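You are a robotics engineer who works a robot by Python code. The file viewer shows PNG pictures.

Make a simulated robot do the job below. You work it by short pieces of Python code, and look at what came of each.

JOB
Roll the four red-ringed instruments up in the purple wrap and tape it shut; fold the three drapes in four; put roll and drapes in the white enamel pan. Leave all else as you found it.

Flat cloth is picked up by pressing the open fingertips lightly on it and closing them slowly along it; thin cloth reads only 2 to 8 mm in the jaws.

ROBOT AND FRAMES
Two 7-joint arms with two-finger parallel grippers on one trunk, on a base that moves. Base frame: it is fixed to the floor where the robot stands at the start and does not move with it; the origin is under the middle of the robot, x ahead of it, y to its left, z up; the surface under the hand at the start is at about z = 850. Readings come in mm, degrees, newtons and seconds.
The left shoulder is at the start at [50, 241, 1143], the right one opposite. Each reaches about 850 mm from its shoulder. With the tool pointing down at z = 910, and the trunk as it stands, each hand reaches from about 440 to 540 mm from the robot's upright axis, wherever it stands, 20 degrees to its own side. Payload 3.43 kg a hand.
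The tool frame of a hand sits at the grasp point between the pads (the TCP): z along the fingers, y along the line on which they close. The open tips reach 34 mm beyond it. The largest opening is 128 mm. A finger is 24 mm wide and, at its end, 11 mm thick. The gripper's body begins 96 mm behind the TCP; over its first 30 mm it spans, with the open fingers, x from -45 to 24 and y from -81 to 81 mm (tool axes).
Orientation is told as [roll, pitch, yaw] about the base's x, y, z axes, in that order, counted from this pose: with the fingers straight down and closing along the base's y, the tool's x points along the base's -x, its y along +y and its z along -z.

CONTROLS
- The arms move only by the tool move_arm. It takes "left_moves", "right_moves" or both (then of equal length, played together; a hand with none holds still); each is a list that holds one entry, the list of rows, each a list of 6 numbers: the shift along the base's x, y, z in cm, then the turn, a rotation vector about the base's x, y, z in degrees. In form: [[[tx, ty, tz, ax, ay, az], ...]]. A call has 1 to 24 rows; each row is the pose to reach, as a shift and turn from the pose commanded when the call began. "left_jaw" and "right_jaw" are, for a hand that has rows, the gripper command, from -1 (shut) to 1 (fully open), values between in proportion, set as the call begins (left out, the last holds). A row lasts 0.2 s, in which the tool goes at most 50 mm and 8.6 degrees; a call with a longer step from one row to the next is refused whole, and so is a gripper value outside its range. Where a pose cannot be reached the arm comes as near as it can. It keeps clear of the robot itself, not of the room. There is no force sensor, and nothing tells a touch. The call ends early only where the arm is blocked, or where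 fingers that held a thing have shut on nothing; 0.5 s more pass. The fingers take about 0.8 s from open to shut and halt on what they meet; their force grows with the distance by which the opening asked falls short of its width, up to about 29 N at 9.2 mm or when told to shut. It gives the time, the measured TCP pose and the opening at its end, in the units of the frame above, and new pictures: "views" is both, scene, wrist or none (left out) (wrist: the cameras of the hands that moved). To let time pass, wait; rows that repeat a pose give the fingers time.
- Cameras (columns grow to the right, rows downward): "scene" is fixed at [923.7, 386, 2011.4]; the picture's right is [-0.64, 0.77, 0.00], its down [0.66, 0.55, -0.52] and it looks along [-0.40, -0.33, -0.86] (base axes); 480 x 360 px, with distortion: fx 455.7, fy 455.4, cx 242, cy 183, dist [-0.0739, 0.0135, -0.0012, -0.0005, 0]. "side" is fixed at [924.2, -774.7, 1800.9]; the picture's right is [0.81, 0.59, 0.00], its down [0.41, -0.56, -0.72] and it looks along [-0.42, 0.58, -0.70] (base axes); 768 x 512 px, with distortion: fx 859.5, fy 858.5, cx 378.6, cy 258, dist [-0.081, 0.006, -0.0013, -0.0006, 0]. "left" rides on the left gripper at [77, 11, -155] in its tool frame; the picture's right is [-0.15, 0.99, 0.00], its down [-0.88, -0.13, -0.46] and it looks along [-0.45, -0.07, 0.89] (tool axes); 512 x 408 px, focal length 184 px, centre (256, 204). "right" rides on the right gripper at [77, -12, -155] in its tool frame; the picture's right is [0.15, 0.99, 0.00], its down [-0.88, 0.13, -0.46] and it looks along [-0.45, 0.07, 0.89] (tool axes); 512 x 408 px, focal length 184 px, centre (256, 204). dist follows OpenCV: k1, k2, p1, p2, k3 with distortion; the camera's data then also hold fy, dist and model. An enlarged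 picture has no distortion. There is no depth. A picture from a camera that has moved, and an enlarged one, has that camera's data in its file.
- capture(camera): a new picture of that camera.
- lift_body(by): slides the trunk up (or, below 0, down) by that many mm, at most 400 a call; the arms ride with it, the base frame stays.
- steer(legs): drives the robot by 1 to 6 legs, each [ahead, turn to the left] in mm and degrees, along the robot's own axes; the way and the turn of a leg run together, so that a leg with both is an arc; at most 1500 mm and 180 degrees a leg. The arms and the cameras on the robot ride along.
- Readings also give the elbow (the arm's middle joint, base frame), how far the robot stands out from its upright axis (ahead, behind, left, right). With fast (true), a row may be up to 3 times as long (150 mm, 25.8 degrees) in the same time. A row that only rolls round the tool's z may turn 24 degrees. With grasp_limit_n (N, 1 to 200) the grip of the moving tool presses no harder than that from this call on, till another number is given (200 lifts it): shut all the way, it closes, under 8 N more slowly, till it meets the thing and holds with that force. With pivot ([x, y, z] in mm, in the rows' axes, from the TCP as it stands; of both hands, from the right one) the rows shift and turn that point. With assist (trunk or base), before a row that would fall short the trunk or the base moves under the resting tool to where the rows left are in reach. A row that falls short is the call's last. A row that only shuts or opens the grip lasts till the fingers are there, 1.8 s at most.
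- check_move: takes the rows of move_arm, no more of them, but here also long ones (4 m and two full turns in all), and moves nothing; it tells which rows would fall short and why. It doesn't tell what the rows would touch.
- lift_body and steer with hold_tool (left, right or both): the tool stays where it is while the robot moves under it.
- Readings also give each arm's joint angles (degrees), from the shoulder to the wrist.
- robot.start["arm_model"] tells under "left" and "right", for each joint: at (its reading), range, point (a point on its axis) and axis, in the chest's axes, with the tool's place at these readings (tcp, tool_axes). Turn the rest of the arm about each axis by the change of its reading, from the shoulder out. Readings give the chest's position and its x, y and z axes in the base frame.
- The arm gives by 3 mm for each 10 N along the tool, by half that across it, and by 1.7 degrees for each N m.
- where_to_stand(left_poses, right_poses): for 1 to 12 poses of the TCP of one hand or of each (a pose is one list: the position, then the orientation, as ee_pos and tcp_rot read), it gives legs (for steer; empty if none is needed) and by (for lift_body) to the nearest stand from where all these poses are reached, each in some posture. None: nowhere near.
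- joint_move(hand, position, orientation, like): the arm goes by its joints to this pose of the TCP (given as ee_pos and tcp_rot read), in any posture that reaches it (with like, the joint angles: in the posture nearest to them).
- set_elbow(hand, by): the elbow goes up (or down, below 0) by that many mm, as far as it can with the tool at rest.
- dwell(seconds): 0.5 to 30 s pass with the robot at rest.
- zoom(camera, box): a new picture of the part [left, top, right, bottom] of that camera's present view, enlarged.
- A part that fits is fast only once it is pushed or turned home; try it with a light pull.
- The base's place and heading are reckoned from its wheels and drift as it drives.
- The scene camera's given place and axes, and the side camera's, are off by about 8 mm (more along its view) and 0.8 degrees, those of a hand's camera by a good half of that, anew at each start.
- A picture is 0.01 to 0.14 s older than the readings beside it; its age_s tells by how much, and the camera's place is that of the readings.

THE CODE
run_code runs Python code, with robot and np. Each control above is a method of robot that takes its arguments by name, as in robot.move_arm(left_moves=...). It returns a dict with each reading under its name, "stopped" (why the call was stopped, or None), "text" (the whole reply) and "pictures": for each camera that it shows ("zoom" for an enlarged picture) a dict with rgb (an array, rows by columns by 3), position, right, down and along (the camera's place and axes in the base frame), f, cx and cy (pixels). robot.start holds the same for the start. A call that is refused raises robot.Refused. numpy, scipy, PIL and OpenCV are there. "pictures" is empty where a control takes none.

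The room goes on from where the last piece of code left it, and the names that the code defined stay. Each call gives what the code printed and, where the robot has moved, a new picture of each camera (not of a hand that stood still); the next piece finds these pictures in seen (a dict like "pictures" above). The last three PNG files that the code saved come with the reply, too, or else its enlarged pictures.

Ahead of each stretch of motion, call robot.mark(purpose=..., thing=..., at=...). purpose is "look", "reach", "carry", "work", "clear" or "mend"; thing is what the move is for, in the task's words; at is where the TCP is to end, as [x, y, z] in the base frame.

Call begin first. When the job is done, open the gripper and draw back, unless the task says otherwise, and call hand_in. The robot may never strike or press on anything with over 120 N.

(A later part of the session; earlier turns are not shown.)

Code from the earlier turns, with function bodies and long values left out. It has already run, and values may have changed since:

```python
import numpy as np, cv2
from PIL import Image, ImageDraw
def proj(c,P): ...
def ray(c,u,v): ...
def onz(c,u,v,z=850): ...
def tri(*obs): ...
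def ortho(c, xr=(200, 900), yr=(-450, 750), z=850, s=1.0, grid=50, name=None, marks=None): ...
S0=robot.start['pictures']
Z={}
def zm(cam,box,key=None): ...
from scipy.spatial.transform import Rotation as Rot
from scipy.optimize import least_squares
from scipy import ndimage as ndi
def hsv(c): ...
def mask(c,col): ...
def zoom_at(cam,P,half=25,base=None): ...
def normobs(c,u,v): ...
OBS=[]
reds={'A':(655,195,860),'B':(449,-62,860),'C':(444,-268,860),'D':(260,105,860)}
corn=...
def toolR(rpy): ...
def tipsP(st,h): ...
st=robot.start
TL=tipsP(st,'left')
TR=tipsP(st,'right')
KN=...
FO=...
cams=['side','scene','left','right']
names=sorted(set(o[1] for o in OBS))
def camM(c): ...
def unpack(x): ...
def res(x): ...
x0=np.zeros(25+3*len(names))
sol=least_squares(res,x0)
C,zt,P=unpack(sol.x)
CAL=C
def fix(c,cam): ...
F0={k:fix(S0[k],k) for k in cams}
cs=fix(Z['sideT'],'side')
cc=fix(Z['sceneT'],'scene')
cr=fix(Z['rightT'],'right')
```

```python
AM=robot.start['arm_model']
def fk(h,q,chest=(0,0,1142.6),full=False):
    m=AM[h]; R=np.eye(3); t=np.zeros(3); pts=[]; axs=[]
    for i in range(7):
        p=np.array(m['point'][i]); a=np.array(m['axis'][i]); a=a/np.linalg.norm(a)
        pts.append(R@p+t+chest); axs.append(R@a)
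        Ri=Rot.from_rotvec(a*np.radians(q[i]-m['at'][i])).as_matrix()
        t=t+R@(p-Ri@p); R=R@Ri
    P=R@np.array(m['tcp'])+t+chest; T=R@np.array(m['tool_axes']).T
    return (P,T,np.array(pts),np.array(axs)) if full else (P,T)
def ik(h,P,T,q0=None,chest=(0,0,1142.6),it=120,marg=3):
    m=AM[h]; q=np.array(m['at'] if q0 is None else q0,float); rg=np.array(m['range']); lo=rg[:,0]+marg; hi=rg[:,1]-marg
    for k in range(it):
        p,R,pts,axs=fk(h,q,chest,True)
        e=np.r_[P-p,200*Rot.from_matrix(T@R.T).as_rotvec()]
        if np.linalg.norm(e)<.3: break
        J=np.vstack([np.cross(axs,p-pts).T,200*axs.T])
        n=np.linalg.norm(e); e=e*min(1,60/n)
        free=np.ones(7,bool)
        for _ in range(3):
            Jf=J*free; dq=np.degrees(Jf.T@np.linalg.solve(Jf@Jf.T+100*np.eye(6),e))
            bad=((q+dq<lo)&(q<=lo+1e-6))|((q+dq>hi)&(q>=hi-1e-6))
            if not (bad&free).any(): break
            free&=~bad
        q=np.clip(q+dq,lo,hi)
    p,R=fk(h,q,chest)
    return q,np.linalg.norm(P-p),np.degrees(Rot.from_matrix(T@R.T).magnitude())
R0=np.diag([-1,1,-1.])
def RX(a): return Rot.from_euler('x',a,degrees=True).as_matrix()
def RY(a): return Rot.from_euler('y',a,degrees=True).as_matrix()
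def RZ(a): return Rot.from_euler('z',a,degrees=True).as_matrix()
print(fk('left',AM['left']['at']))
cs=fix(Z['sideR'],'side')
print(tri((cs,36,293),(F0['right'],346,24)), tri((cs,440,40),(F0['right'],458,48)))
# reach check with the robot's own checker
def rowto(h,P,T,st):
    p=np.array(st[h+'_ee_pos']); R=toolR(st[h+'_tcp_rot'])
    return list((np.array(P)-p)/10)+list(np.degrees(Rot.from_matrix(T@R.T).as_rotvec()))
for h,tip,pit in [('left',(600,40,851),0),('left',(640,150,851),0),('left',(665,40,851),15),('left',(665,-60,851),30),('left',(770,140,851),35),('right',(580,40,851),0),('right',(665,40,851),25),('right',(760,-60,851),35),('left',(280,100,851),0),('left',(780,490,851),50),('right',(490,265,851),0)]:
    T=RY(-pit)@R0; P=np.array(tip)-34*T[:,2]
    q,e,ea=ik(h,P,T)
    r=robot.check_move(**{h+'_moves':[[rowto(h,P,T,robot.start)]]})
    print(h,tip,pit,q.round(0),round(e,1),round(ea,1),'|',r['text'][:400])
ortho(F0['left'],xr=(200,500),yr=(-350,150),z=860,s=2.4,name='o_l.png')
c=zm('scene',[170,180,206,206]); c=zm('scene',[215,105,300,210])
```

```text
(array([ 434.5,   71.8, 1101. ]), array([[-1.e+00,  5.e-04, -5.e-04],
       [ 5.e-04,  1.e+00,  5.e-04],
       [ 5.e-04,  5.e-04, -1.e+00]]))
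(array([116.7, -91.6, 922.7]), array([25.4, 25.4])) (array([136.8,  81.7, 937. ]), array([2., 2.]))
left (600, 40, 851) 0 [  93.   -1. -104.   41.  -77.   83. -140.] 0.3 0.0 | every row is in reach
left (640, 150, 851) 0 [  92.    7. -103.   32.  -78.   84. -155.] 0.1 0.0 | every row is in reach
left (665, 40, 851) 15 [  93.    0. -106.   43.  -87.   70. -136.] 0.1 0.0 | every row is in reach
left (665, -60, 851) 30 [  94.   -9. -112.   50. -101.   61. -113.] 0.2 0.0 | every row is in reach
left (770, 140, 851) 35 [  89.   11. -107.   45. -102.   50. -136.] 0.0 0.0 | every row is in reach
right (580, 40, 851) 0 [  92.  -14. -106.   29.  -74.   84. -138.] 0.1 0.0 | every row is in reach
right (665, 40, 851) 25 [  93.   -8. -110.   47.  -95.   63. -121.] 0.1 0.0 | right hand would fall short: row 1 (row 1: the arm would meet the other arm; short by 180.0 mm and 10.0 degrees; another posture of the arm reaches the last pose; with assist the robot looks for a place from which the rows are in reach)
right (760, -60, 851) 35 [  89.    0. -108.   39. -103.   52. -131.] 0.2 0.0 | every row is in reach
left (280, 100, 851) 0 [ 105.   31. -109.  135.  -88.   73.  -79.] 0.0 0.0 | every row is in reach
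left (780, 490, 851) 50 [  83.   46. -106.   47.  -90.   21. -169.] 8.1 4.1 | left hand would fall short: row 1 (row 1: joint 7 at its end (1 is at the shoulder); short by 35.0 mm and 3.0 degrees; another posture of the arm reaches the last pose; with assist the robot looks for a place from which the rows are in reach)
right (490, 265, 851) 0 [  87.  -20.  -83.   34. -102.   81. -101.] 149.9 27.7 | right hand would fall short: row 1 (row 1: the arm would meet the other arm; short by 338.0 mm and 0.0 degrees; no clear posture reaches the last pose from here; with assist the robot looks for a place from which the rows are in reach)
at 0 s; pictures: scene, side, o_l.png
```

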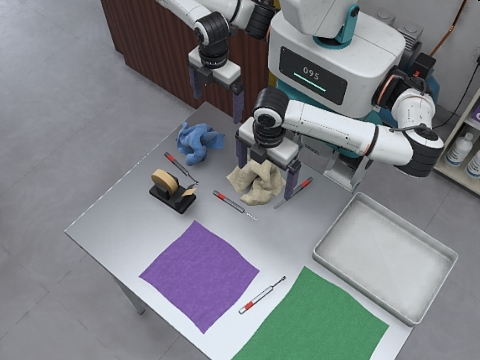

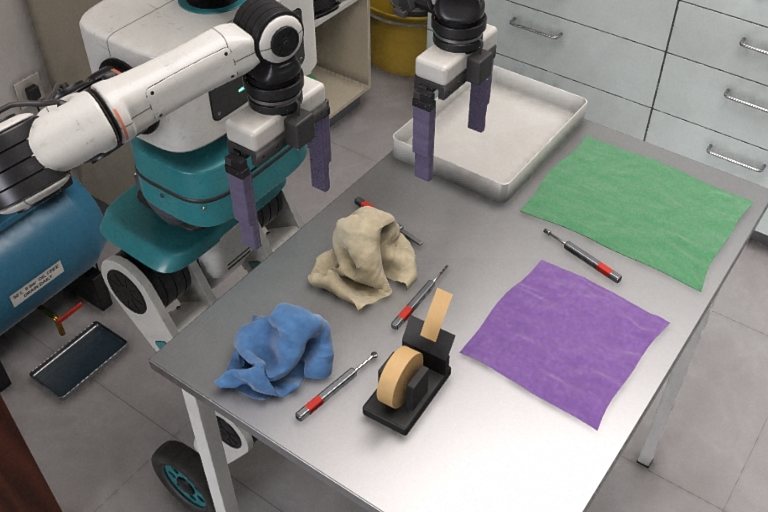

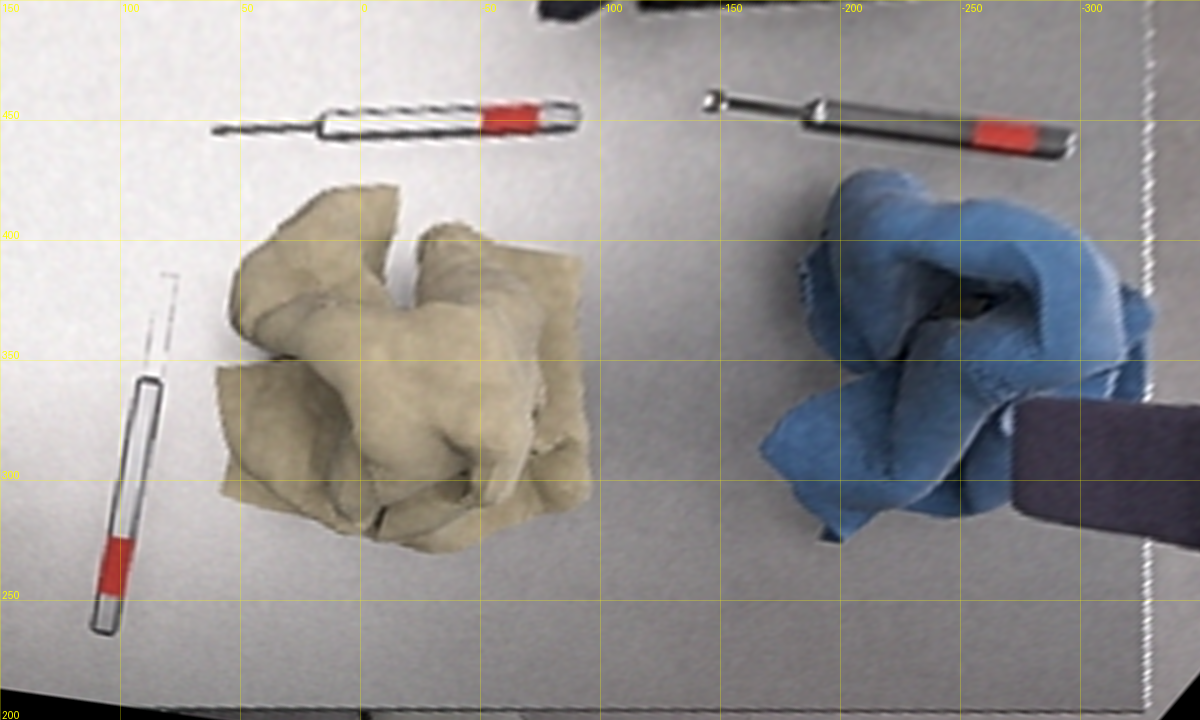

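```python
def zfix(cam,P,half):
    u,v=proj(cur[cam],P)[0]; H,W=cur[cam]['rgb'].shape[:2]; hw=half*W/H
    box=[max(0,u-hw),max(0,v-half),min(W,u+hw),min(H,v+half)]
    return fix(zm(cam,box),cam)
cur=dict(F0)
def panel(items,name):
    ims=[np.array(Image.open(i)) for i in items]
    H=max(i.shape[0] for i in ims); 
    Image.fromarray(np.hstack([np.pad(i,((0,H-i.shape[0]),(0,0),(0,0))) for i in ims])).save(name)
import os
def tmp_ortho(c,xr,yr,z,s,grid,marks=None):
    ortho(c,xr=xr,yr=yr,z=z,s=s,grid=grid,name='/tmp/_t.png',marks=marks); return np.array(Image.open('/tmp/_t.png'))
def stack(ims,name,axis=1):
    if axis==1:
        H=max(i.shape[0] for i in ims); ims=[np.pad(i,((0,H-i.shape[0]),(0,4),(0,0))) for i in ims]
    else:
        W=max(i.shape[1] for i in ims); ims=[np.pad(i,((0,4),(0,W-i.shape[1]),(0,0))) for i in ims]
    Image.fromarray(np.concatenate(ims,axis)).save(name)
zt=851
a=[tmp_ortho(zfix(cam,(610,205,856),h),(520,700),(170,245),856,4,10) for cam,h in(('side',55),('scene',38),('left',35))]
d=[tmp_ortho(zfix(cam,(310,95,856),h),(220,400),(60,130),856,4,10) for cam,h in(('left',60),('right',45))]
stack(a+d,'AD.png')
b=[tmp_ortho(zfix(cam,(450,-15,856),h),(430,470),(-105,75),856,5,10) for cam,h in(('side',50),('left',40),('right',35))]
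c_=[tmp_ortho(zfix(cam,(450,-220,856),h),(425,475),(-310,-130),856,5,10) for cam,h in(('side',50),('right',35))]
stack(b+c_,'BC.png',0)
c=zfix('side',(447,-275,856),22); Image.fromarray(c['rgb']).save('Cbutt.png'); Z['Cb']=c; print(c['f'])
```

```text
9879.3
at 0 s; pictures: _t.png, BC.png, Cbutt.png
```

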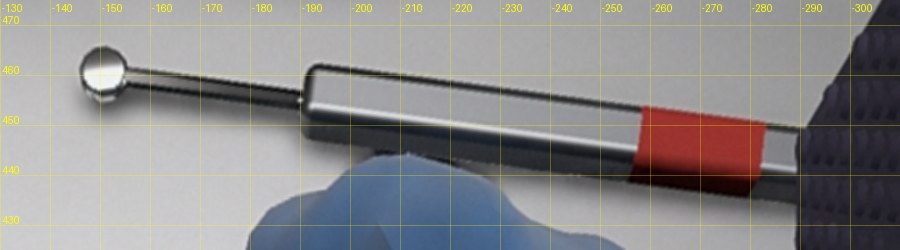

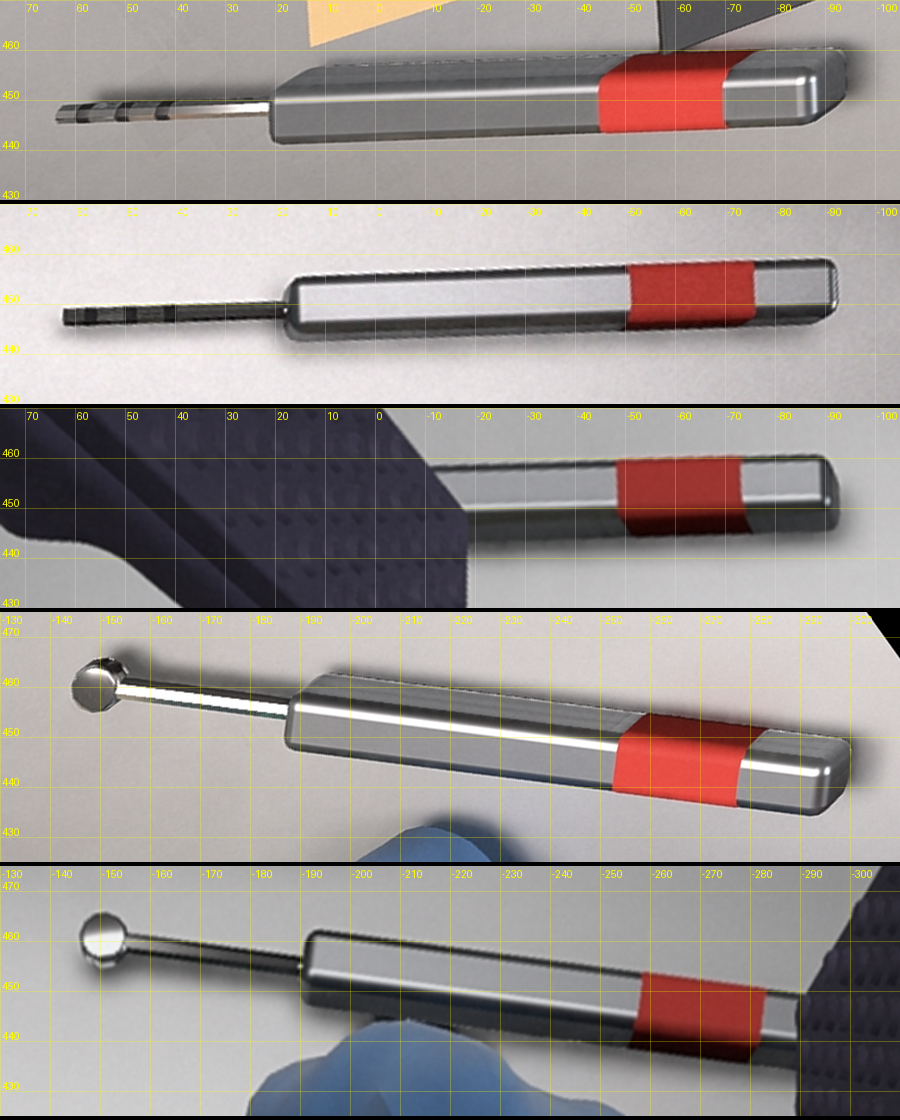

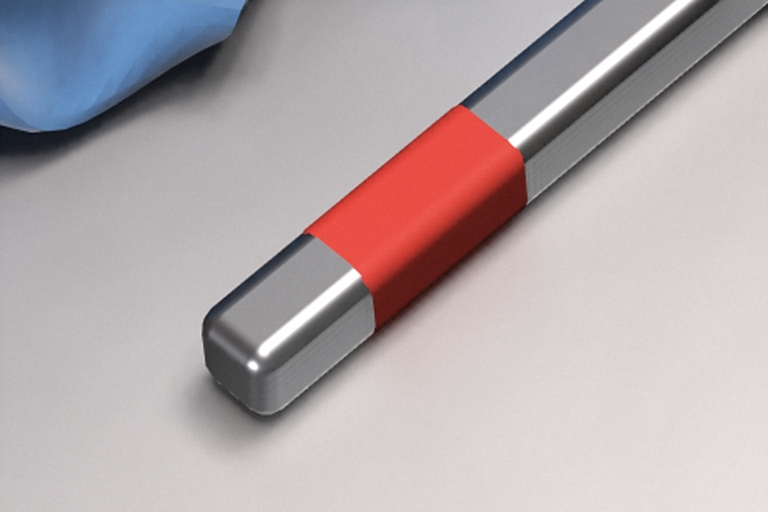

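View /workdir/runs/start0/AD.png

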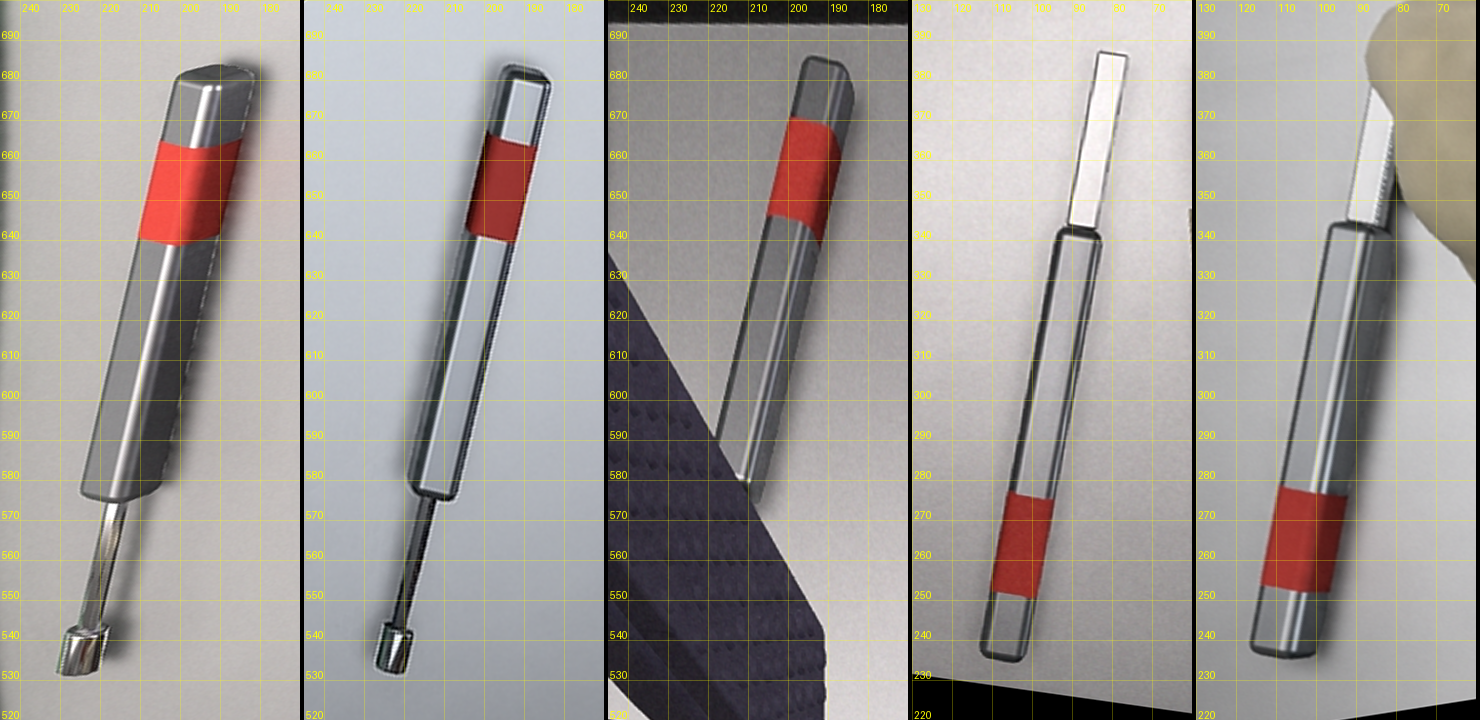

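```python
from scipy.spatial.transform import Slerp
ZT=851.0
CMD={h:(np.array(robot.start[h+'_ee_pos'],float),toolR(robot.start[h+'_tcp_rot'])) for h in('left','right')}
ST=robot.start; JAW={'left':128,'right':128}
def ori(head=0,pitch=0,lean=0,flip=False):
    # fingers point along 'head' by 'pitch' from straight down; lean: body towards the left of head; flip: camera on the upper side
    R=RZ(head)@RX(-lean)@RY(-pitch)@R0
    return R@RZ(180) if flip else R
def tcp(tip,R): return (np.array(tip,float)-34*R[:,2],R)
def tipof(pose): return pose[0]+34*pose[1][:,2]
def up(pose,dz,dx=0,dy=0): return (pose[0]+np.array([dx,dy,dz]),pose[1])
def back(pose,d): return (pose[0]-d*pose[1][:,2],pose[1])
def ang(A,B): return np.degrees(Rot.from_matrix(A@B.T).magnitude())
def slerp(A,B,t): return Rot.from_rotvec(Rot.from_matrix(B@A.T).as_rotvec()*t).as_matrix()@A
def dense(wps,blend=0.5,n=40):
    out=[]
    def lin(a,b,t): return (a[0]+(b[0]-a[0])*t,slerp(a[1],b[1],t))
    def ln(a,b): return max(np.linalg.norm(a[0]-b[0]),ang(a[1],b[1])*3,1e-6)
    prev=wps[0]
    for i in range(1,len(wps)-1):
        la,lb=ln(wps[i-1],wps[i]),ln(wps[i],wps[i+1]); r=min(la,lb)*blend
        a=lin(wps[i],wps[i-1],r/la); b=lin(wps[i],wps[i+1],r/lb)
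        out+=[lin(prev,a,t) for t in np.linspace(0,1,n,endpoint=False)]
        out+=[lin(lin(a,wps[i],t),lin(wps[i],b,t),t) for t in np.linspace(0,1,n,endpoint=False)]
        prev=b
    out+=[lin(prev,wps[-1],t) for t in np.linspace(0,1,n+1)]
    return out
def metric(D,v,w): return np.r_[0,np.cumsum([max(np.linalg.norm(a[0]-b[0])/v,ang(a[1],b[1])/w,1e-9) for a,b in zip(D[:-1],D[1:])])]
def samp(D,s,x):
    i=min(max(np.searchsorted(s,x)-1,0),len(D)-2); t=min(max((x-s[i])/(s[i+1]-s[i]),0),1)
    return (D[i][0]+(D[i+1][0]-D[i][0])*t,slerp(D[i][1],D[i+1][1],t))
def prof(L,N=None,e0=(.55,),e1=(.65,.3)):
    if N is None:
        N=1
        while profw(N,e0,e1).sum()<L-1e-9: N+=1
    w=profw(N,e0,e1); return np.cumsum(w)/w.sum()*L
def profw(N,e0,e1):
    w=np.ones(N)
    for i,e in enumerate(e0):
        if i<N: w[i]=min(w[i],e)
    for i,e in enumerate(e1[::-1]):
        if i<N: w[N-1-i]=min(w[N-1-i],e)
    return w
def path(wps,v=45,w=8.3,N=None,blend=.5,e0=(.55,),e1=(.65,.3)):
    D=dense(wps,blend); s=metric(D,v,w)
    return [samp(D,s,x) for x in prof(s[-1],N,e0,e1)]
def both(wl,wr,**k):
    N=max(len(path(wl,**k)),len(path(wr,**k))); return path(wl,N=N,**k),path(wr,N=N,**k)
def rows(h,poses,base=None):
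    p,R=base or CMD[h]
    return [[float(a) for a in np.r_[(P-p)/10,np.degrees(Rot.from_matrix(T@R.T).as_rotvec())]] for P,T in poses]
def pad(L,R_):
    if L and R_:
        N=max(len(L),len(R_)); L=L+[L[-1]]*(N-len(L)); R_=R_+[R_[-1]]*(N-len(R_))
    return L,R_
def meas(h,st=None):
    st=st or ST; return (np.array(st[h+'_ee_pos'],float),toolR(st[h+'_tcp_rot']))
def report(hs=('left','right')):
    for h in hs:
        m=meas(h); print(' ',h,'tip',tipof(m).round(1),'err',(m[0]-CMD[h][0]).round(1),round(ang(m[1],CMD[h][1]),1),'open',ST[h+'_opening'],'q',np.round(ST[h+'_joint angles']).astype(int).tolist())
def go(L=None,R=None,lj=None,rj=None,quiet=False,**kw):
    global ST
    if lj is not None and not L: L=[CMD['left']]
    if rj is not None and not R: R=[CMD['right']]
    L,R=pad(L,R); N=len(L or R); k=int(np.ceil(N/24)); cuts=np.linspace(0,N,k+1).round().astype(int)
    for a,b in zip(cuts[:-1],cuts[1:]):
        args=dict(kw)
        for h,Pp,j in(('left',L,lj),('right',R,rj)):
            if Pp:
                args[h+'_moves']=[rows(h,Pp[a:b])]
                if j is not None and a==0: args[h+'_jaw']=float(np.clip(j/64-1,-1,1)); JAW[h]=j
        ST=robot.move_arm(**args)
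        for h,Pp in(('left',L),('right',R)):
            if Pp: CMD[h]=Pp[b-1]
        if ST['stopped'] or 'short' in ST['text']:
            print('STOPPED',ST['stopped'],ST['text']); report(); raise RuntimeError('stopped')
    if not quiet:
        print('t',ST['clock'],'rows',N,'chest z',ST['chest position'][2]); report([h for h,Pp in(('left',L),('right',R)) if Pp])
    return ST
def chk(L=None,R=None):
    L,R=pad(L,R); N=len(L or R); idx=np.unique(np.linspace(0,N-1,min(N,24)).round().astype(int)); a={}
    for h,Pp in(('left',L),('right',R)):
        if Pp: a[h+'_moves']=[rows(h,[Pp[i] for i in idx])]
    t=robot.check_move(**a)['text']; print('chk',N,t); return t
def gpts(h,pose,o):
    def box(x,y,z,n=(3,5,3)): return np.array(np.meshgrid(np.linspace(*x,n[0]),np.linspace(*y,n[1]),np.linspace(*z,n[2]))).reshape(3,-1).T
    cy=11 if h=='left' else -12
    parts={'fing':np.vstack([box((-12,12),(s*o/2,s*(o/2+11)),(0,34),(3,2,4)) for s in(-1,1)]+[box((-12,12),(s*o/2,s*(o/2+18)),(-96,0),(3,2,8)) for s in(-1,1)]),
     'body':box((-45,24),(-81,81),(-165,-96),(6,12,6)),'cam':box((30,99),(cy-22,cy+22),(-177,-133),(5,4,4)),
     'wrist':np.array([[50*np.cos(a),50*np.sin(a),z] for a in np.linspace(0,6.28,16) for z in np.linspace(-290,-165,8)])}
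    return {k:v@pose[1].T+pose[0] for k,v in parts.items()}
OBST={'disp':((495,572),(-242,-115),(850,950)),'tape':((517,544),(-115,-82),(930,976)),'pan':((205,442),(238,566),(850,902))}
def boxd(P,b):
    b=np.array(b,float); return np.linalg.norm(np.maximum(np.maximum(b[:,0]-P,P-b[:,1]),0),axis=1).min()
def clear(h,poses,o=40):
    best={}
    for i,p in enumerate(poses):
        for k,P in gpts(h,p,o).items():
            for n,d in [('table',P[:,2].min()-ZT)]+[(n,boxd(P,b)) for n,b in OBST.items()]:
                if d<best.get((k,n),(1e9,))[0]: best[(k,n)]=(round(float(d),1),i)
    print(h,'clear',{f'{k}-{n}':v for (k,n),v in best.items() if v[0]<30})
from scipy.spatial import cKDTree
def handgap(L,R,ol=40,or_=40):
    L,R=pad(L,R); best=(1e9,)
    for i,(a,b) in enumerate(zip(L,R)):
        A=gpts('left',a,ol); B=gpts('right',b,or_)
        for ka in A:
            for kb in B:
                d=cKDTree(A[ka]).query(B[kb])[0].min()
                if d<best[0]: best=(round(d,1),i,ka,kb)
    print('handgap',best)
def barpose(G,head,pitch,zlow,flip=False):
    R=ori(head,pitch,0,flip); d=np.array([np.cos(np.radians(head)),np.sin(np.radians(head))])
    xy=np.array(G)+d*6
    return tcp((*xy,zlow+12*np.sin(np.radians(pitch))),R)
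pB=barpose((450.7,-35),-88.2,24,ZT+2)
for pit,flip in((12,False),(12,True)):
    pD=barpose((290,97.6),-10.4,pit,ZT+3.5,flip)
    wl=[CMD['left']]+([(np.array([380,110,1050.]),ori(85,0))] if flip else [])+[back(pD,80),pD]
    L,R=both(wl,[CMD['right'],back(pB,90),pB]); chk(L,R); clear('left',L,30); clear('right',R,30); handgap(L,R)
c=zfix('side',(665,-78,853),110); c2=zfix('scene',(665,40,853),75)
stack([tmp_ortho(c,(540,790),(-110,60),853,3,10),tmp_ortho(c2,(540,790),(-110,190),853,3,10)],'w.png')
```

```text
chk 14 every row is in reach
left clear {'fing-table': (3.5, 13)}
right clear {'fing-table': (2.0, 13)}
handgap (np.float64(2.0), 6, 'body', 'cam')
chk 24 right hand would fall short: row 12, 13, 14, 15, 16 (row 12: the arm would meet the other arm; short by 8.0 mm and 3.0 degrees; no clear posture reaches the last pose from here; it does with the base 100.0 mm ahead and 0.0 to the left; it does with the tool turned by [0.0, -14.0, 6.0] degrees about the base axes; with assist the robot looks for a place from which the rows are in reach)
left clear {'fing-table': (3.5, 23)}
right clear {'fing-table': (2.0, 23)}
handgap (np.float64(1.0), 13, 'cam', 'wrist')
at 0 s; pictures: scene, side, _t.png, w.png
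```

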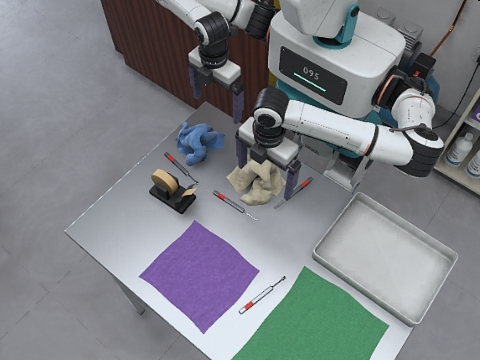

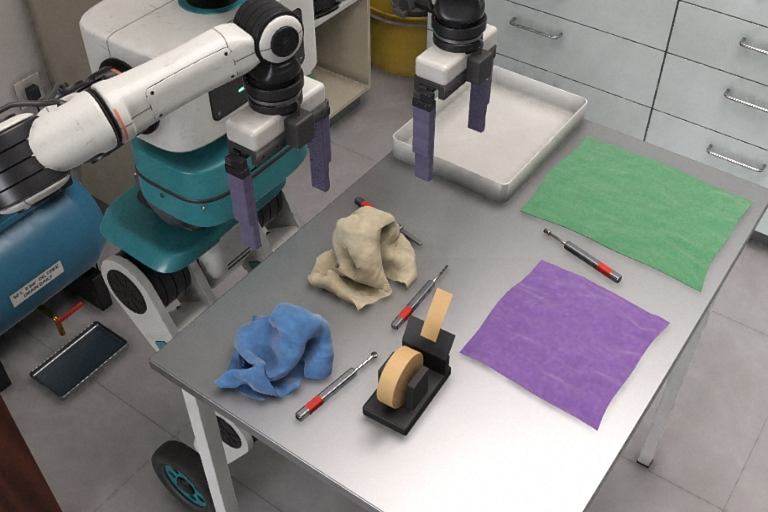

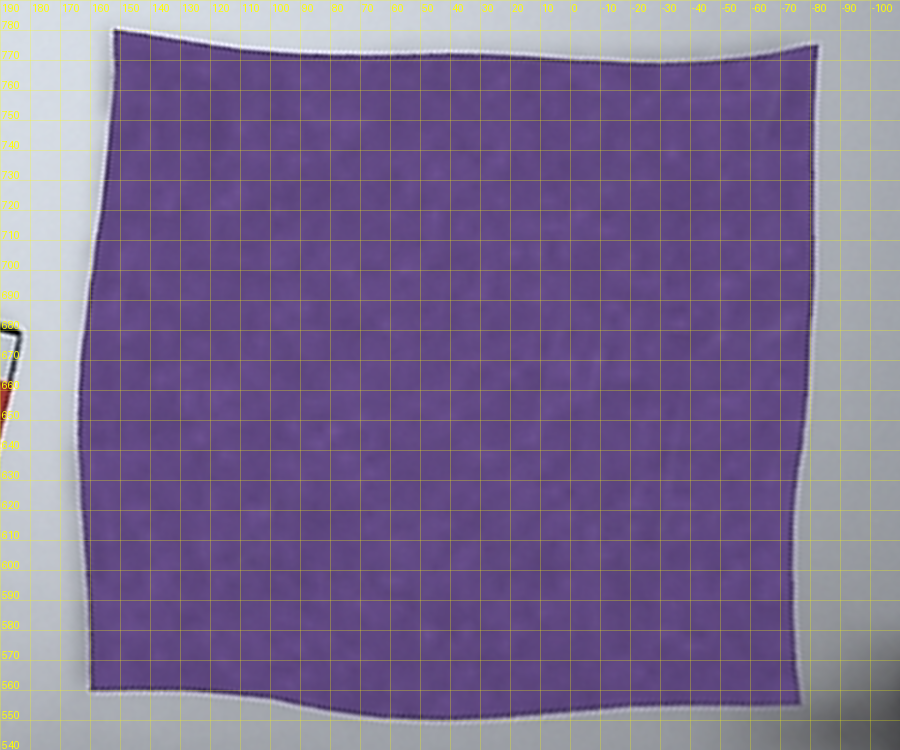

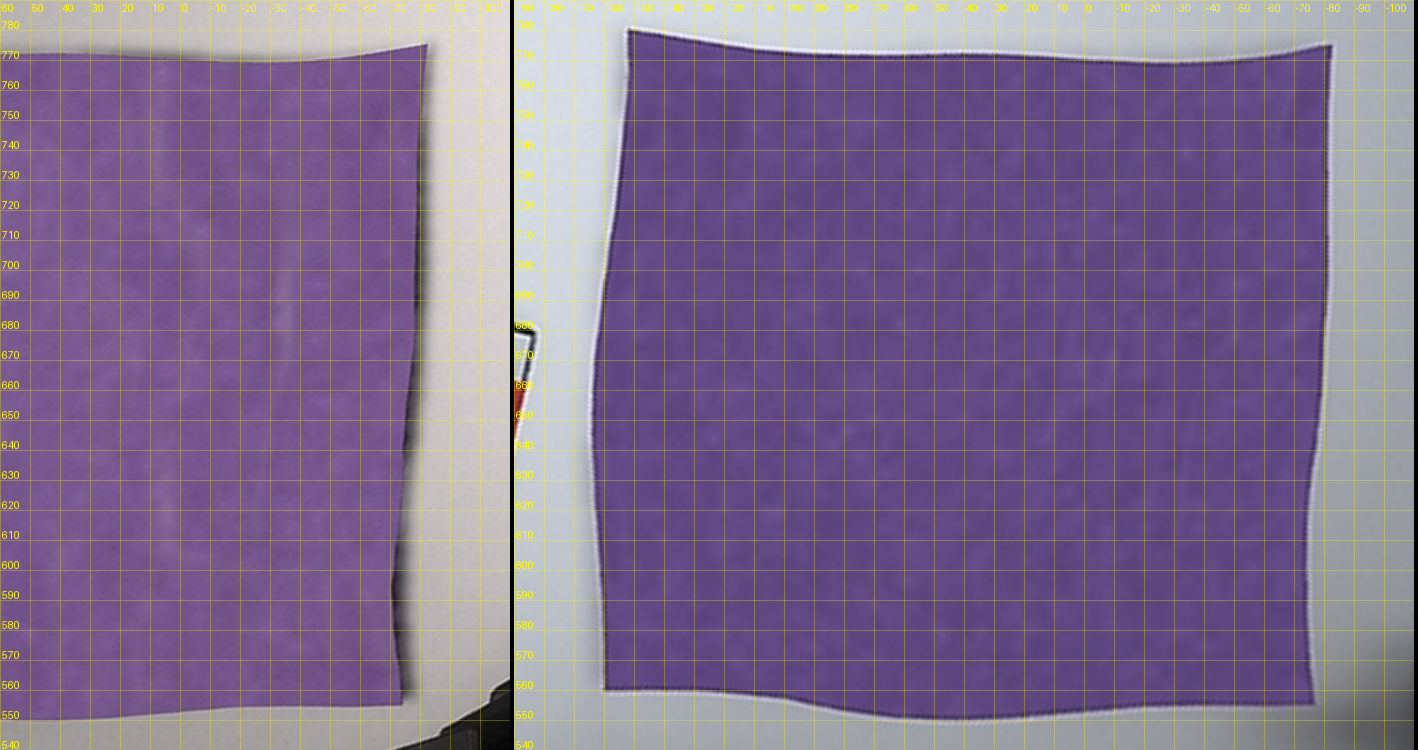

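```python
pB=barpose((450.7,-35),-88.2,24,ZT+3)
pD=barpose((290,97.6),-10.4,11,ZT+4)
L=path([CMD['left'],up(pD,110,25,10),up(pD,45),pD],v=45)
R=path([CMD['right'],(np.array([420,-120,1030.]),ori(-55,12)),back(pB,60),pB],v=40)
chk(L,R); clear('left',L,34); clear('right',R,34); handgap(L,R,60,60); print(len(L),len(R))
```

```text
chk 14 every row is in reach
left clear {'fing-table': (4.0, 7)}
right clear {'fing-table': (3.0, 13)}
handgap (np.float64(60.3), 11, 'body', 'body')
8 14
at 0 s; pictures: scene, side
```

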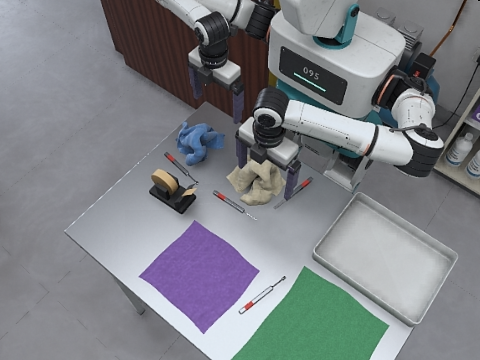

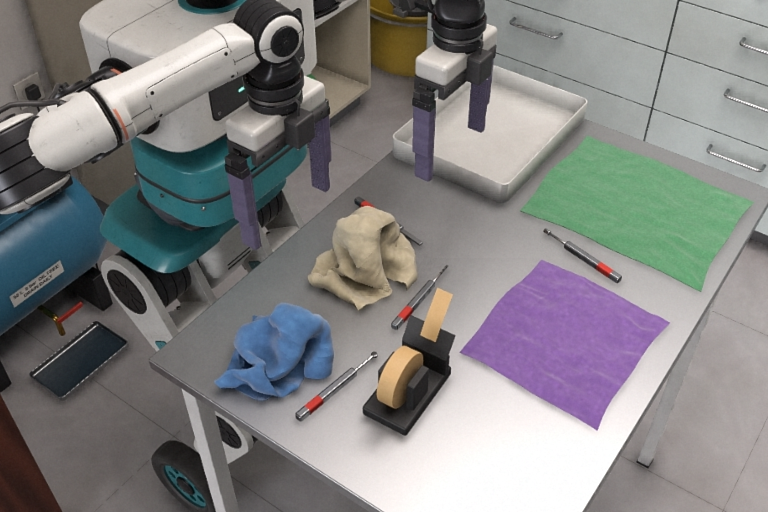

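```python
def mark(p,t,pose): robot.mark(purpose=p,thing=t,at=[float(round(a,1)) for a in pose[0]])
mark('reach','red-ringed instruments',pB)
L=path([CMD['left'],up(pD,110,25,10),up(pD,45),pD],N=10)
go(L,R,lj=34,rj=34)
print(ST['text'])
```

```text
t 3.3 rows 14 chest z 1142.8
  left tip [295.8  96.6 857.3] err [-0.  0.  0.] 0.1 open 34.4 q [106, 31, -109, 142, -101, 74, -79]
  right tip [450.3 -41.  858.9] err [-0.6 -0.1  0.1] 0.3 open 34.0 q [109, -8, -122, 76, -68, 86, -18]
clock: 3.3
left_ee_pos: [289.5, 97.7, 890.7]
left_tcp_rot: [0.1, -10.9, -10.4]
left_opening: 34.4
left_joint angles: [106.1, 30.7, -109.4, 141.5, -100.9, 74.3, -78.7]
left_elbow: [317.0, 383.0, 1213.0]
right_ee_pos: [449.9, -27.3, 890.0]
right_tcp_rot: [0.1, -23.8, -88.4]
right_opening: 34.0
right_joint angles: [109.1, -7.5, -122.5, 76.3, -68.5, 85.7, -18.4]
right_elbow: [342.0, -184.0, 1232.0]
left joints allow a turn about the tool's z of: [90.0, -260.0]
right joints allow a turn about the tool's z of: [130.0, -150.0]
trunk travel left (down, up): [-314.0, 87.0]
robot x, y, heading: [1.7, 2.0, -0.2]
stands out: [510.0, 280.0, 450.0, 300.0]
chest position: [-0.0, 0.0, 1142.8]
chest axes: [[1.0, 0.0, 0.0001], [0.0, 1.0, 0.0], [-0.0001, 0.0, 1.0]]
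at 3 s; pictures: scene, right, left, side
```

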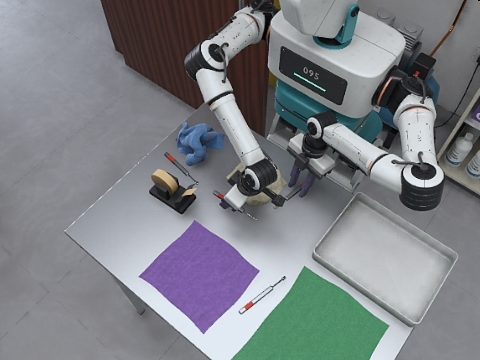

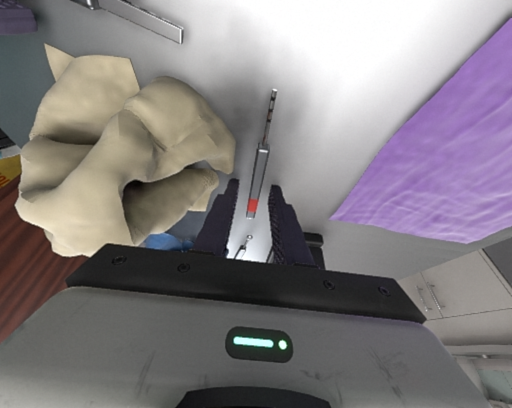

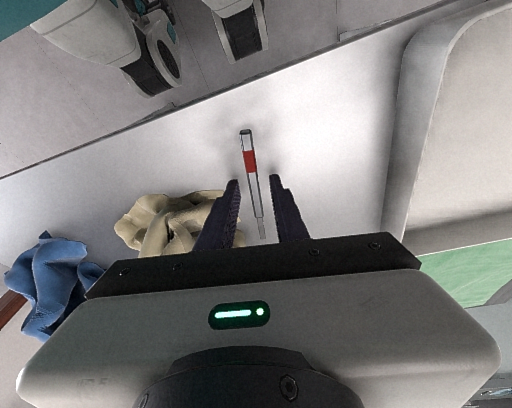

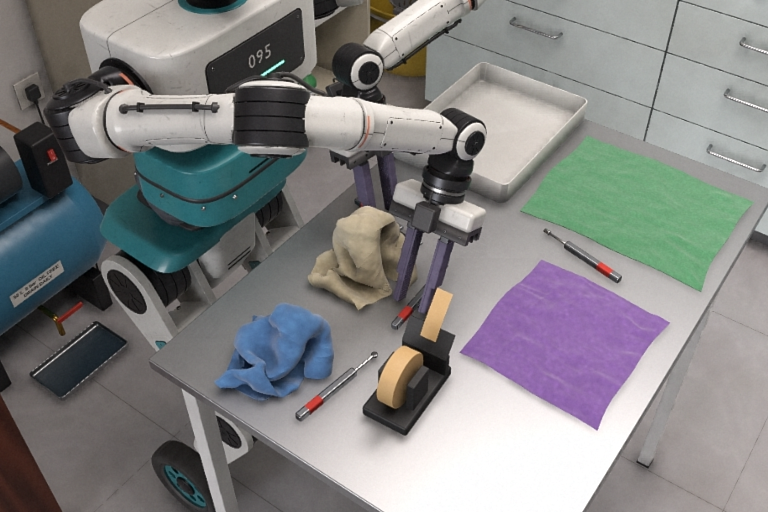

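```python
go(lj=0,rj=0,grasp_limit_n=16)
HB=-1.8  # heading of the bundle
def bxy(x,yoff): return (x,yoff+(x-663)*np.tan(np.radians(HB)))
Y1,Y2=16.5,29.5   # back column (butts far), front column (butts near)
ZC=ZT+2.0
pB2=barpose(bxy(681-2,Y1),HB,24,ZC+3+0.5)
pDw=barpose((470,190),-8,11,ZT+110)
R=path([CMD['right'],up(pB,70,0,15),up(pB2,75,-60,10),up(pB2,35),pB2],v=42)
L=path([CMD['left']]*1+[up(pD,110,15,10),(np.array([370,150,1010.]),pD[1]),pDw],N=len(R))
chk(L,R); clear('left',L,12); clear('right',R,12); handgap(L,R,12,12)
```

```text
t 5.2 rows 1 chest z 1142.8
  left tip [295.8  96.7 857.3] err [-0.   0.1  0. ] 0.2 open 11.1 q [106, 31, -109, 142, -101, 74, -79]
  right tip [450.6 -41.2 858.6] err [-0.3 -0.2 -0.2] 0.2 open 11.1 q [109, -8, -122, 76, -68, 86, -18]
chk 16 every row is in reach
left clear {'fing-table': (14.8, 0)}
right clear {'fing-table': (5.5, 15)}
handgap (np.float64(31.0), 10, 'body', 'cam')
at 5 s; pictures: scene, right, left, side
```

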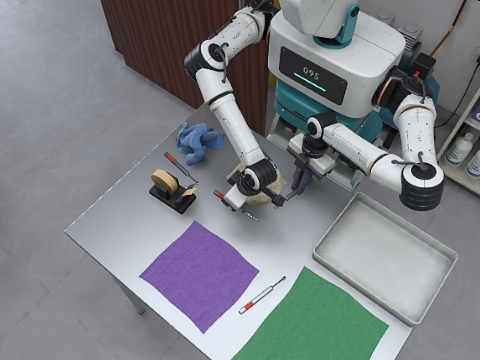

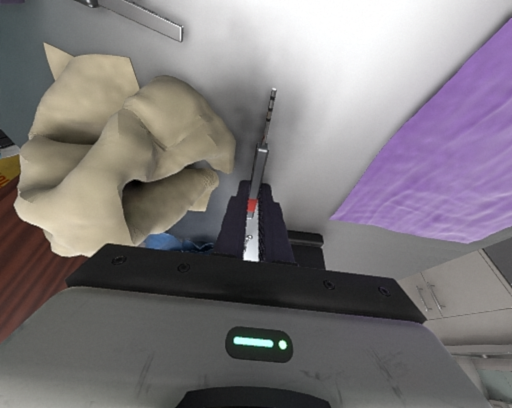

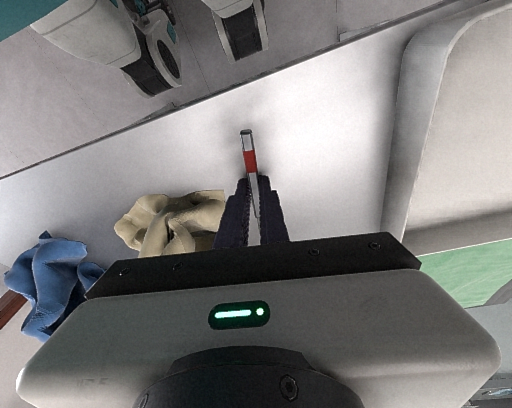

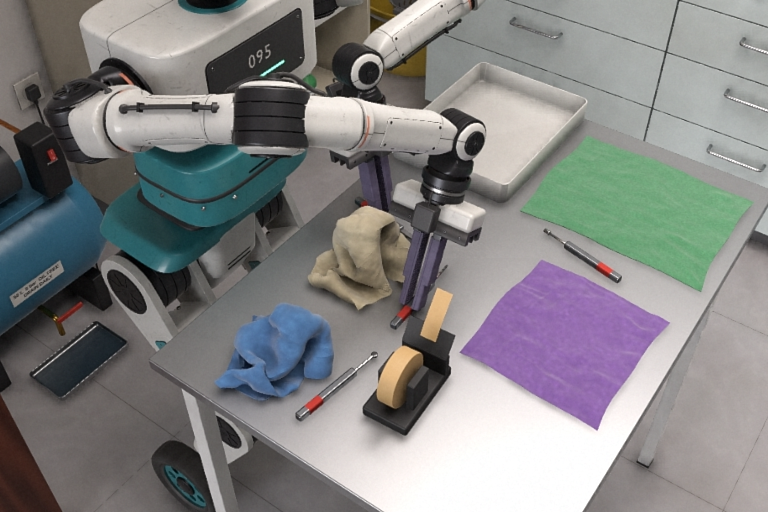

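```python
pDw=barpose((480,225),-8,11,ZT+110)
L=path([CMD['left']]+[up(pD,120,10,30),(np.array([350,200,1010.]),pD[1]),pDw],N=len(R))
clear('left',L,12); handgap(L,R,12,12)
mark('carry','instrument onto the purple wrap',pB2)
go(L,R)
def grab(): 
    global cur
    cur={k:fix(robot.capture(camera=k)['pictures'][k],k) for k in cams}
    return cur
grab()
c=zfix('side',(665,16,856),60)
```

```text
left clear {'fing-table': (16.0, 0)}
handgap (np.float64(56.4), 9, 'body', 'cam')
t 9.0 rows 16 chest z 1142.4
  left tip [486.4 224.2 962.6] err [ 0.3 -0.1 -0.7] 0.3 open 11.1 q [111, 50, -101, 107, -84, 84, -132]
  right tip [685.1  16.  861.1] err [ 0.   0.1 -0.3] 0.3 open 11.1 q [95, -8, -113, 40, -88, 63, -126]
at 9 s; pictures: scene, right, left, side, 087_zoom.png
```

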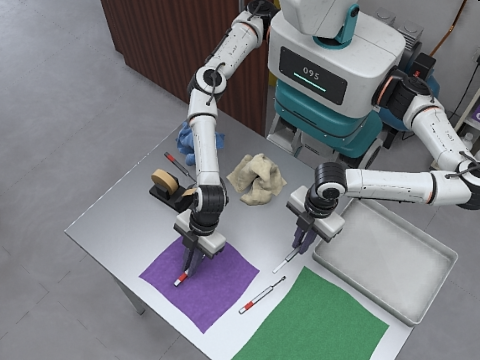

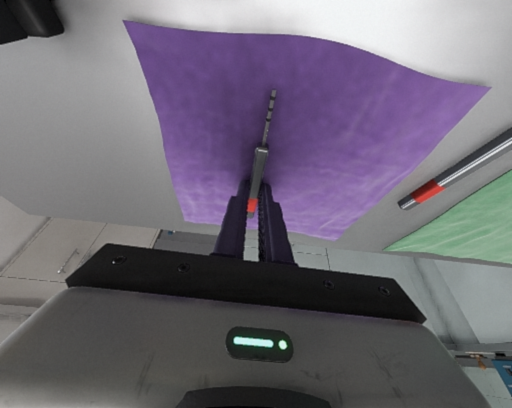

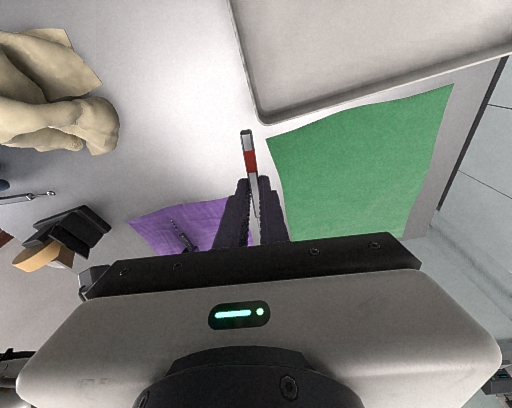

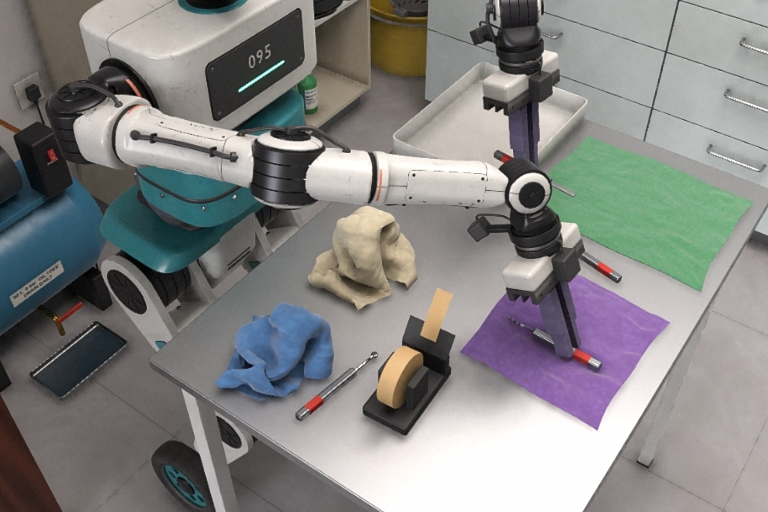

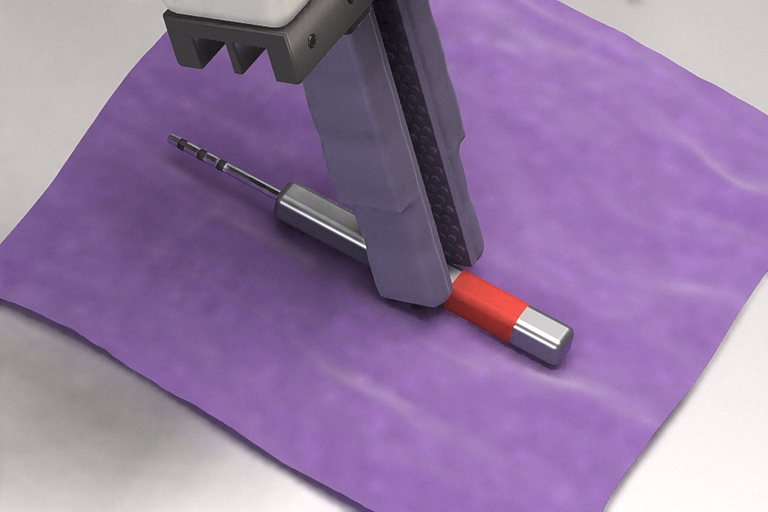

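```python
pC=barpose((448.3,-244.5),83,19,ZT+4,flip=True)
pD2=barpose(bxy(645+1,Y2),HB,11,ZC+12+1.0)
R=path([CMD['right'],back(pB2,55),(np.array([500,-20,1010.]),ori(-25,8)),(np.array([440,-200,1020.]),slerp(ori(-25,8),pC[1],.8)),back(pC,50),pC],v=45)
Lm=path([CMD['left'],up(pD2,70,-25,50),up(pD2,30),pD2],v=40)
L=[CMD['left']]*(len(R)-len(Lm))+Lm
chk(L,R); clear('left',L,12); clear('right',R,28); handgap(L,R,12,28); print(len(R),len(Lm))
```

```text
chk 17 every row is in reach
left clear {'fing-table': (15.0, 16)}
right clear {'fing-table': (4.0, 16), 'fing-disp': (14.2, 16), 'fing-tape': (13.1, 7)}
handgap (np.float64(64.5), 3, 'body', 'body')
17 9
at 9 s; pictures: scene, side
```

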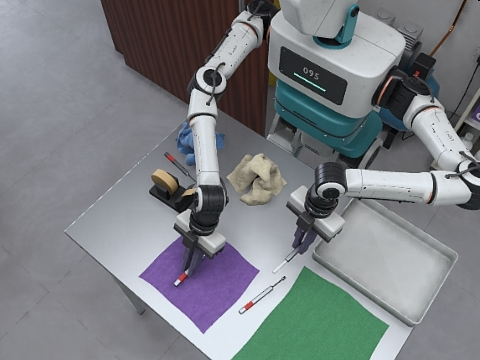

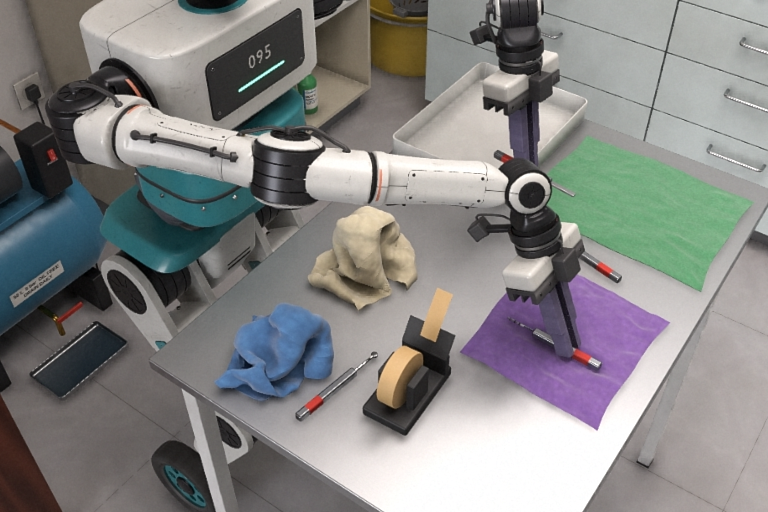

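```python
R=path([CMD['right'],back(pB2,55),(np.array([480,-10,1035.]),ori(-25,8)),(np.array([435,-200,1030.]),slerp(ori(-25,8),pC[1],.8)),back(pC,50),pC],v=45)
L=[CMD['left']]*(len(R)-len(Lm))+Lm
clear('right',R,28); handgap(L,R,12,28)
mark('clear','instrument on the wrap',back(pB2,55))
go(rj=28,quiet=True)
mark('carry','second instrument onto the wrap',pD2)
go(L,R)
grab()
c=zfix('side',(665,20,856),55)
c=fix(zm('left',[206,100,306,260]),'left')
```

```text
right clear {'fing-table': (4.0, 17), 'fing-disp': (14.2, 17)}
handgap (np.float64(55.0), 3, 'body', 'body')
t 14.0 rows 18 chest z 1141.6
  left tip [651.8  30.  868.3] err [-0.2  0.3  0. ] 0.2 open 11.1 q [93, -2, -102, 39, -85, 76, -141]
  right tip [ 448.5 -238.9  859. ] err [-0.5 -0.3  0.1] 0.3 open 28.1 q [112, 61, -123, 106, -69, 61, -47]
at 14 s; pictures: scene, right, left, side, 097_zoom.png, 098_zoom.png
```

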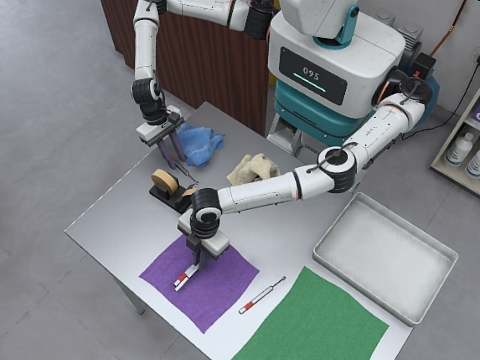

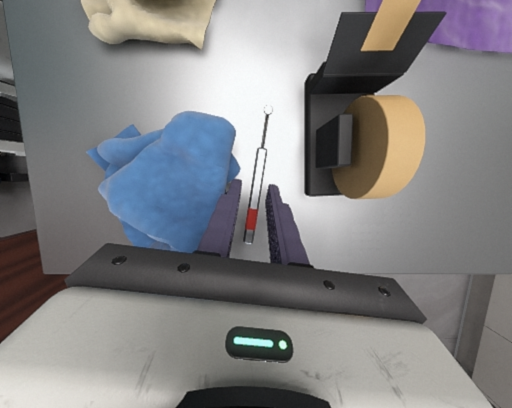

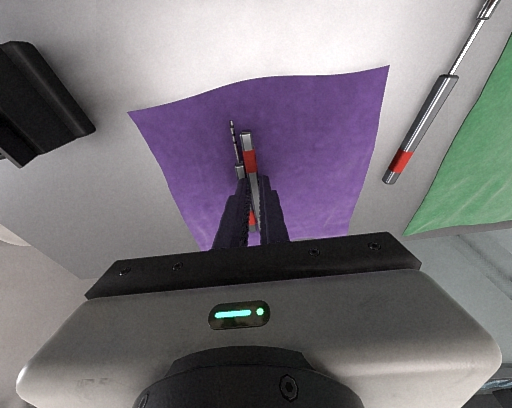

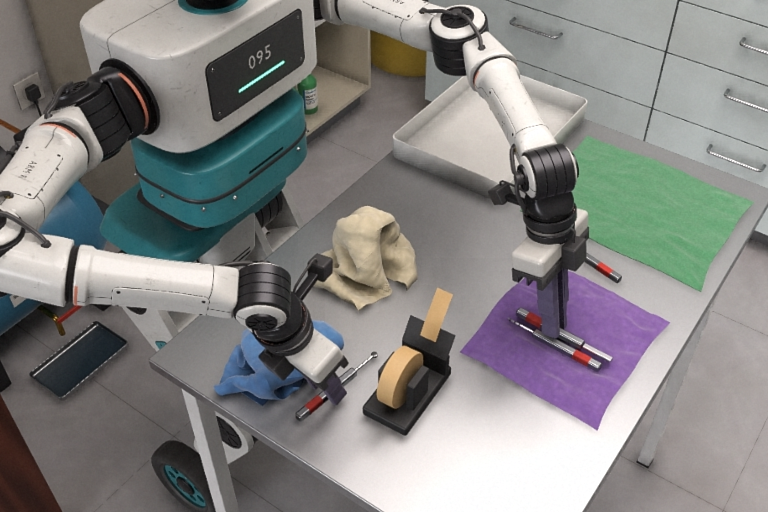

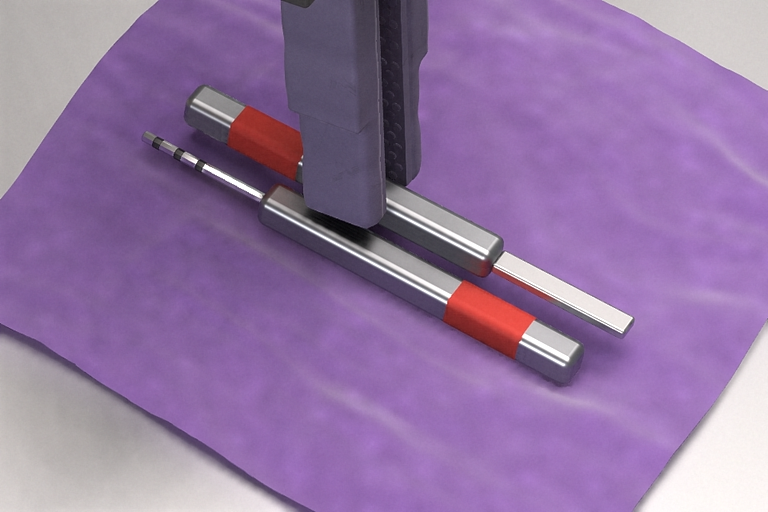

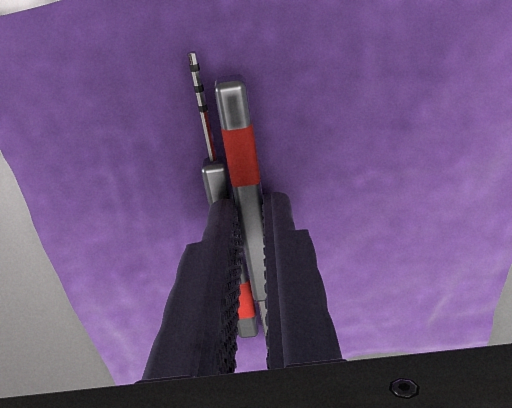

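```python
mark('reach','third instrument',pC)
go(lj=30,rj=0)
grab()
c=zfix('side',(665,20,856),55)
c=fix(zm('left',[206,100,306,260]),'left')
pA=barpose((628.5,202.2),-12.1,22,ZT+4)
pC2=barpose(bxy(645-1,Y2),HB,19,ZC+12+4+0.8,flip=True)
L=path([CMD['left'],up(pD2,60,-8,8),back(pA,70),pA],v=42)
R=path([CMD['right'],up(pC,90,-5,0),(np.array([450,-170,1075.]),slerp(pC[1],pC2[1],.3)),up(pC2,140,-60,-30),up(pC2,40),pC2],v=45)
chk(L,R); clear('left',L,30); clear('right',R,12); handgap(L,R,30,12)
```

```text
t 15.8 rows 1 chest z 1141.6
  left tip [651.9  29.8 868.3] err [-0.1  0.1  0. ] 0.2 open 30.3 q [93, -2, -102, 39, -85, 76, -141]
  right tip [ 448.7 -238.7  858.8] err [-0.3 -0.2 -0.2] 0.2 open 11.1 q [112, 61, -123, 106, -69, 60, -47]
chk 17 every row is in reach
left clear {'fing-table': (4.0, 8)}
right clear {'fing-table': (18.8, 16), 'fing-disp': (23.4, 0)}
handgap (np.float64(11.6), 16, 'body', 'body')
at 16 s; pictures: scene, right, left, side, 105_zoom.png, 106_zoom.png
```

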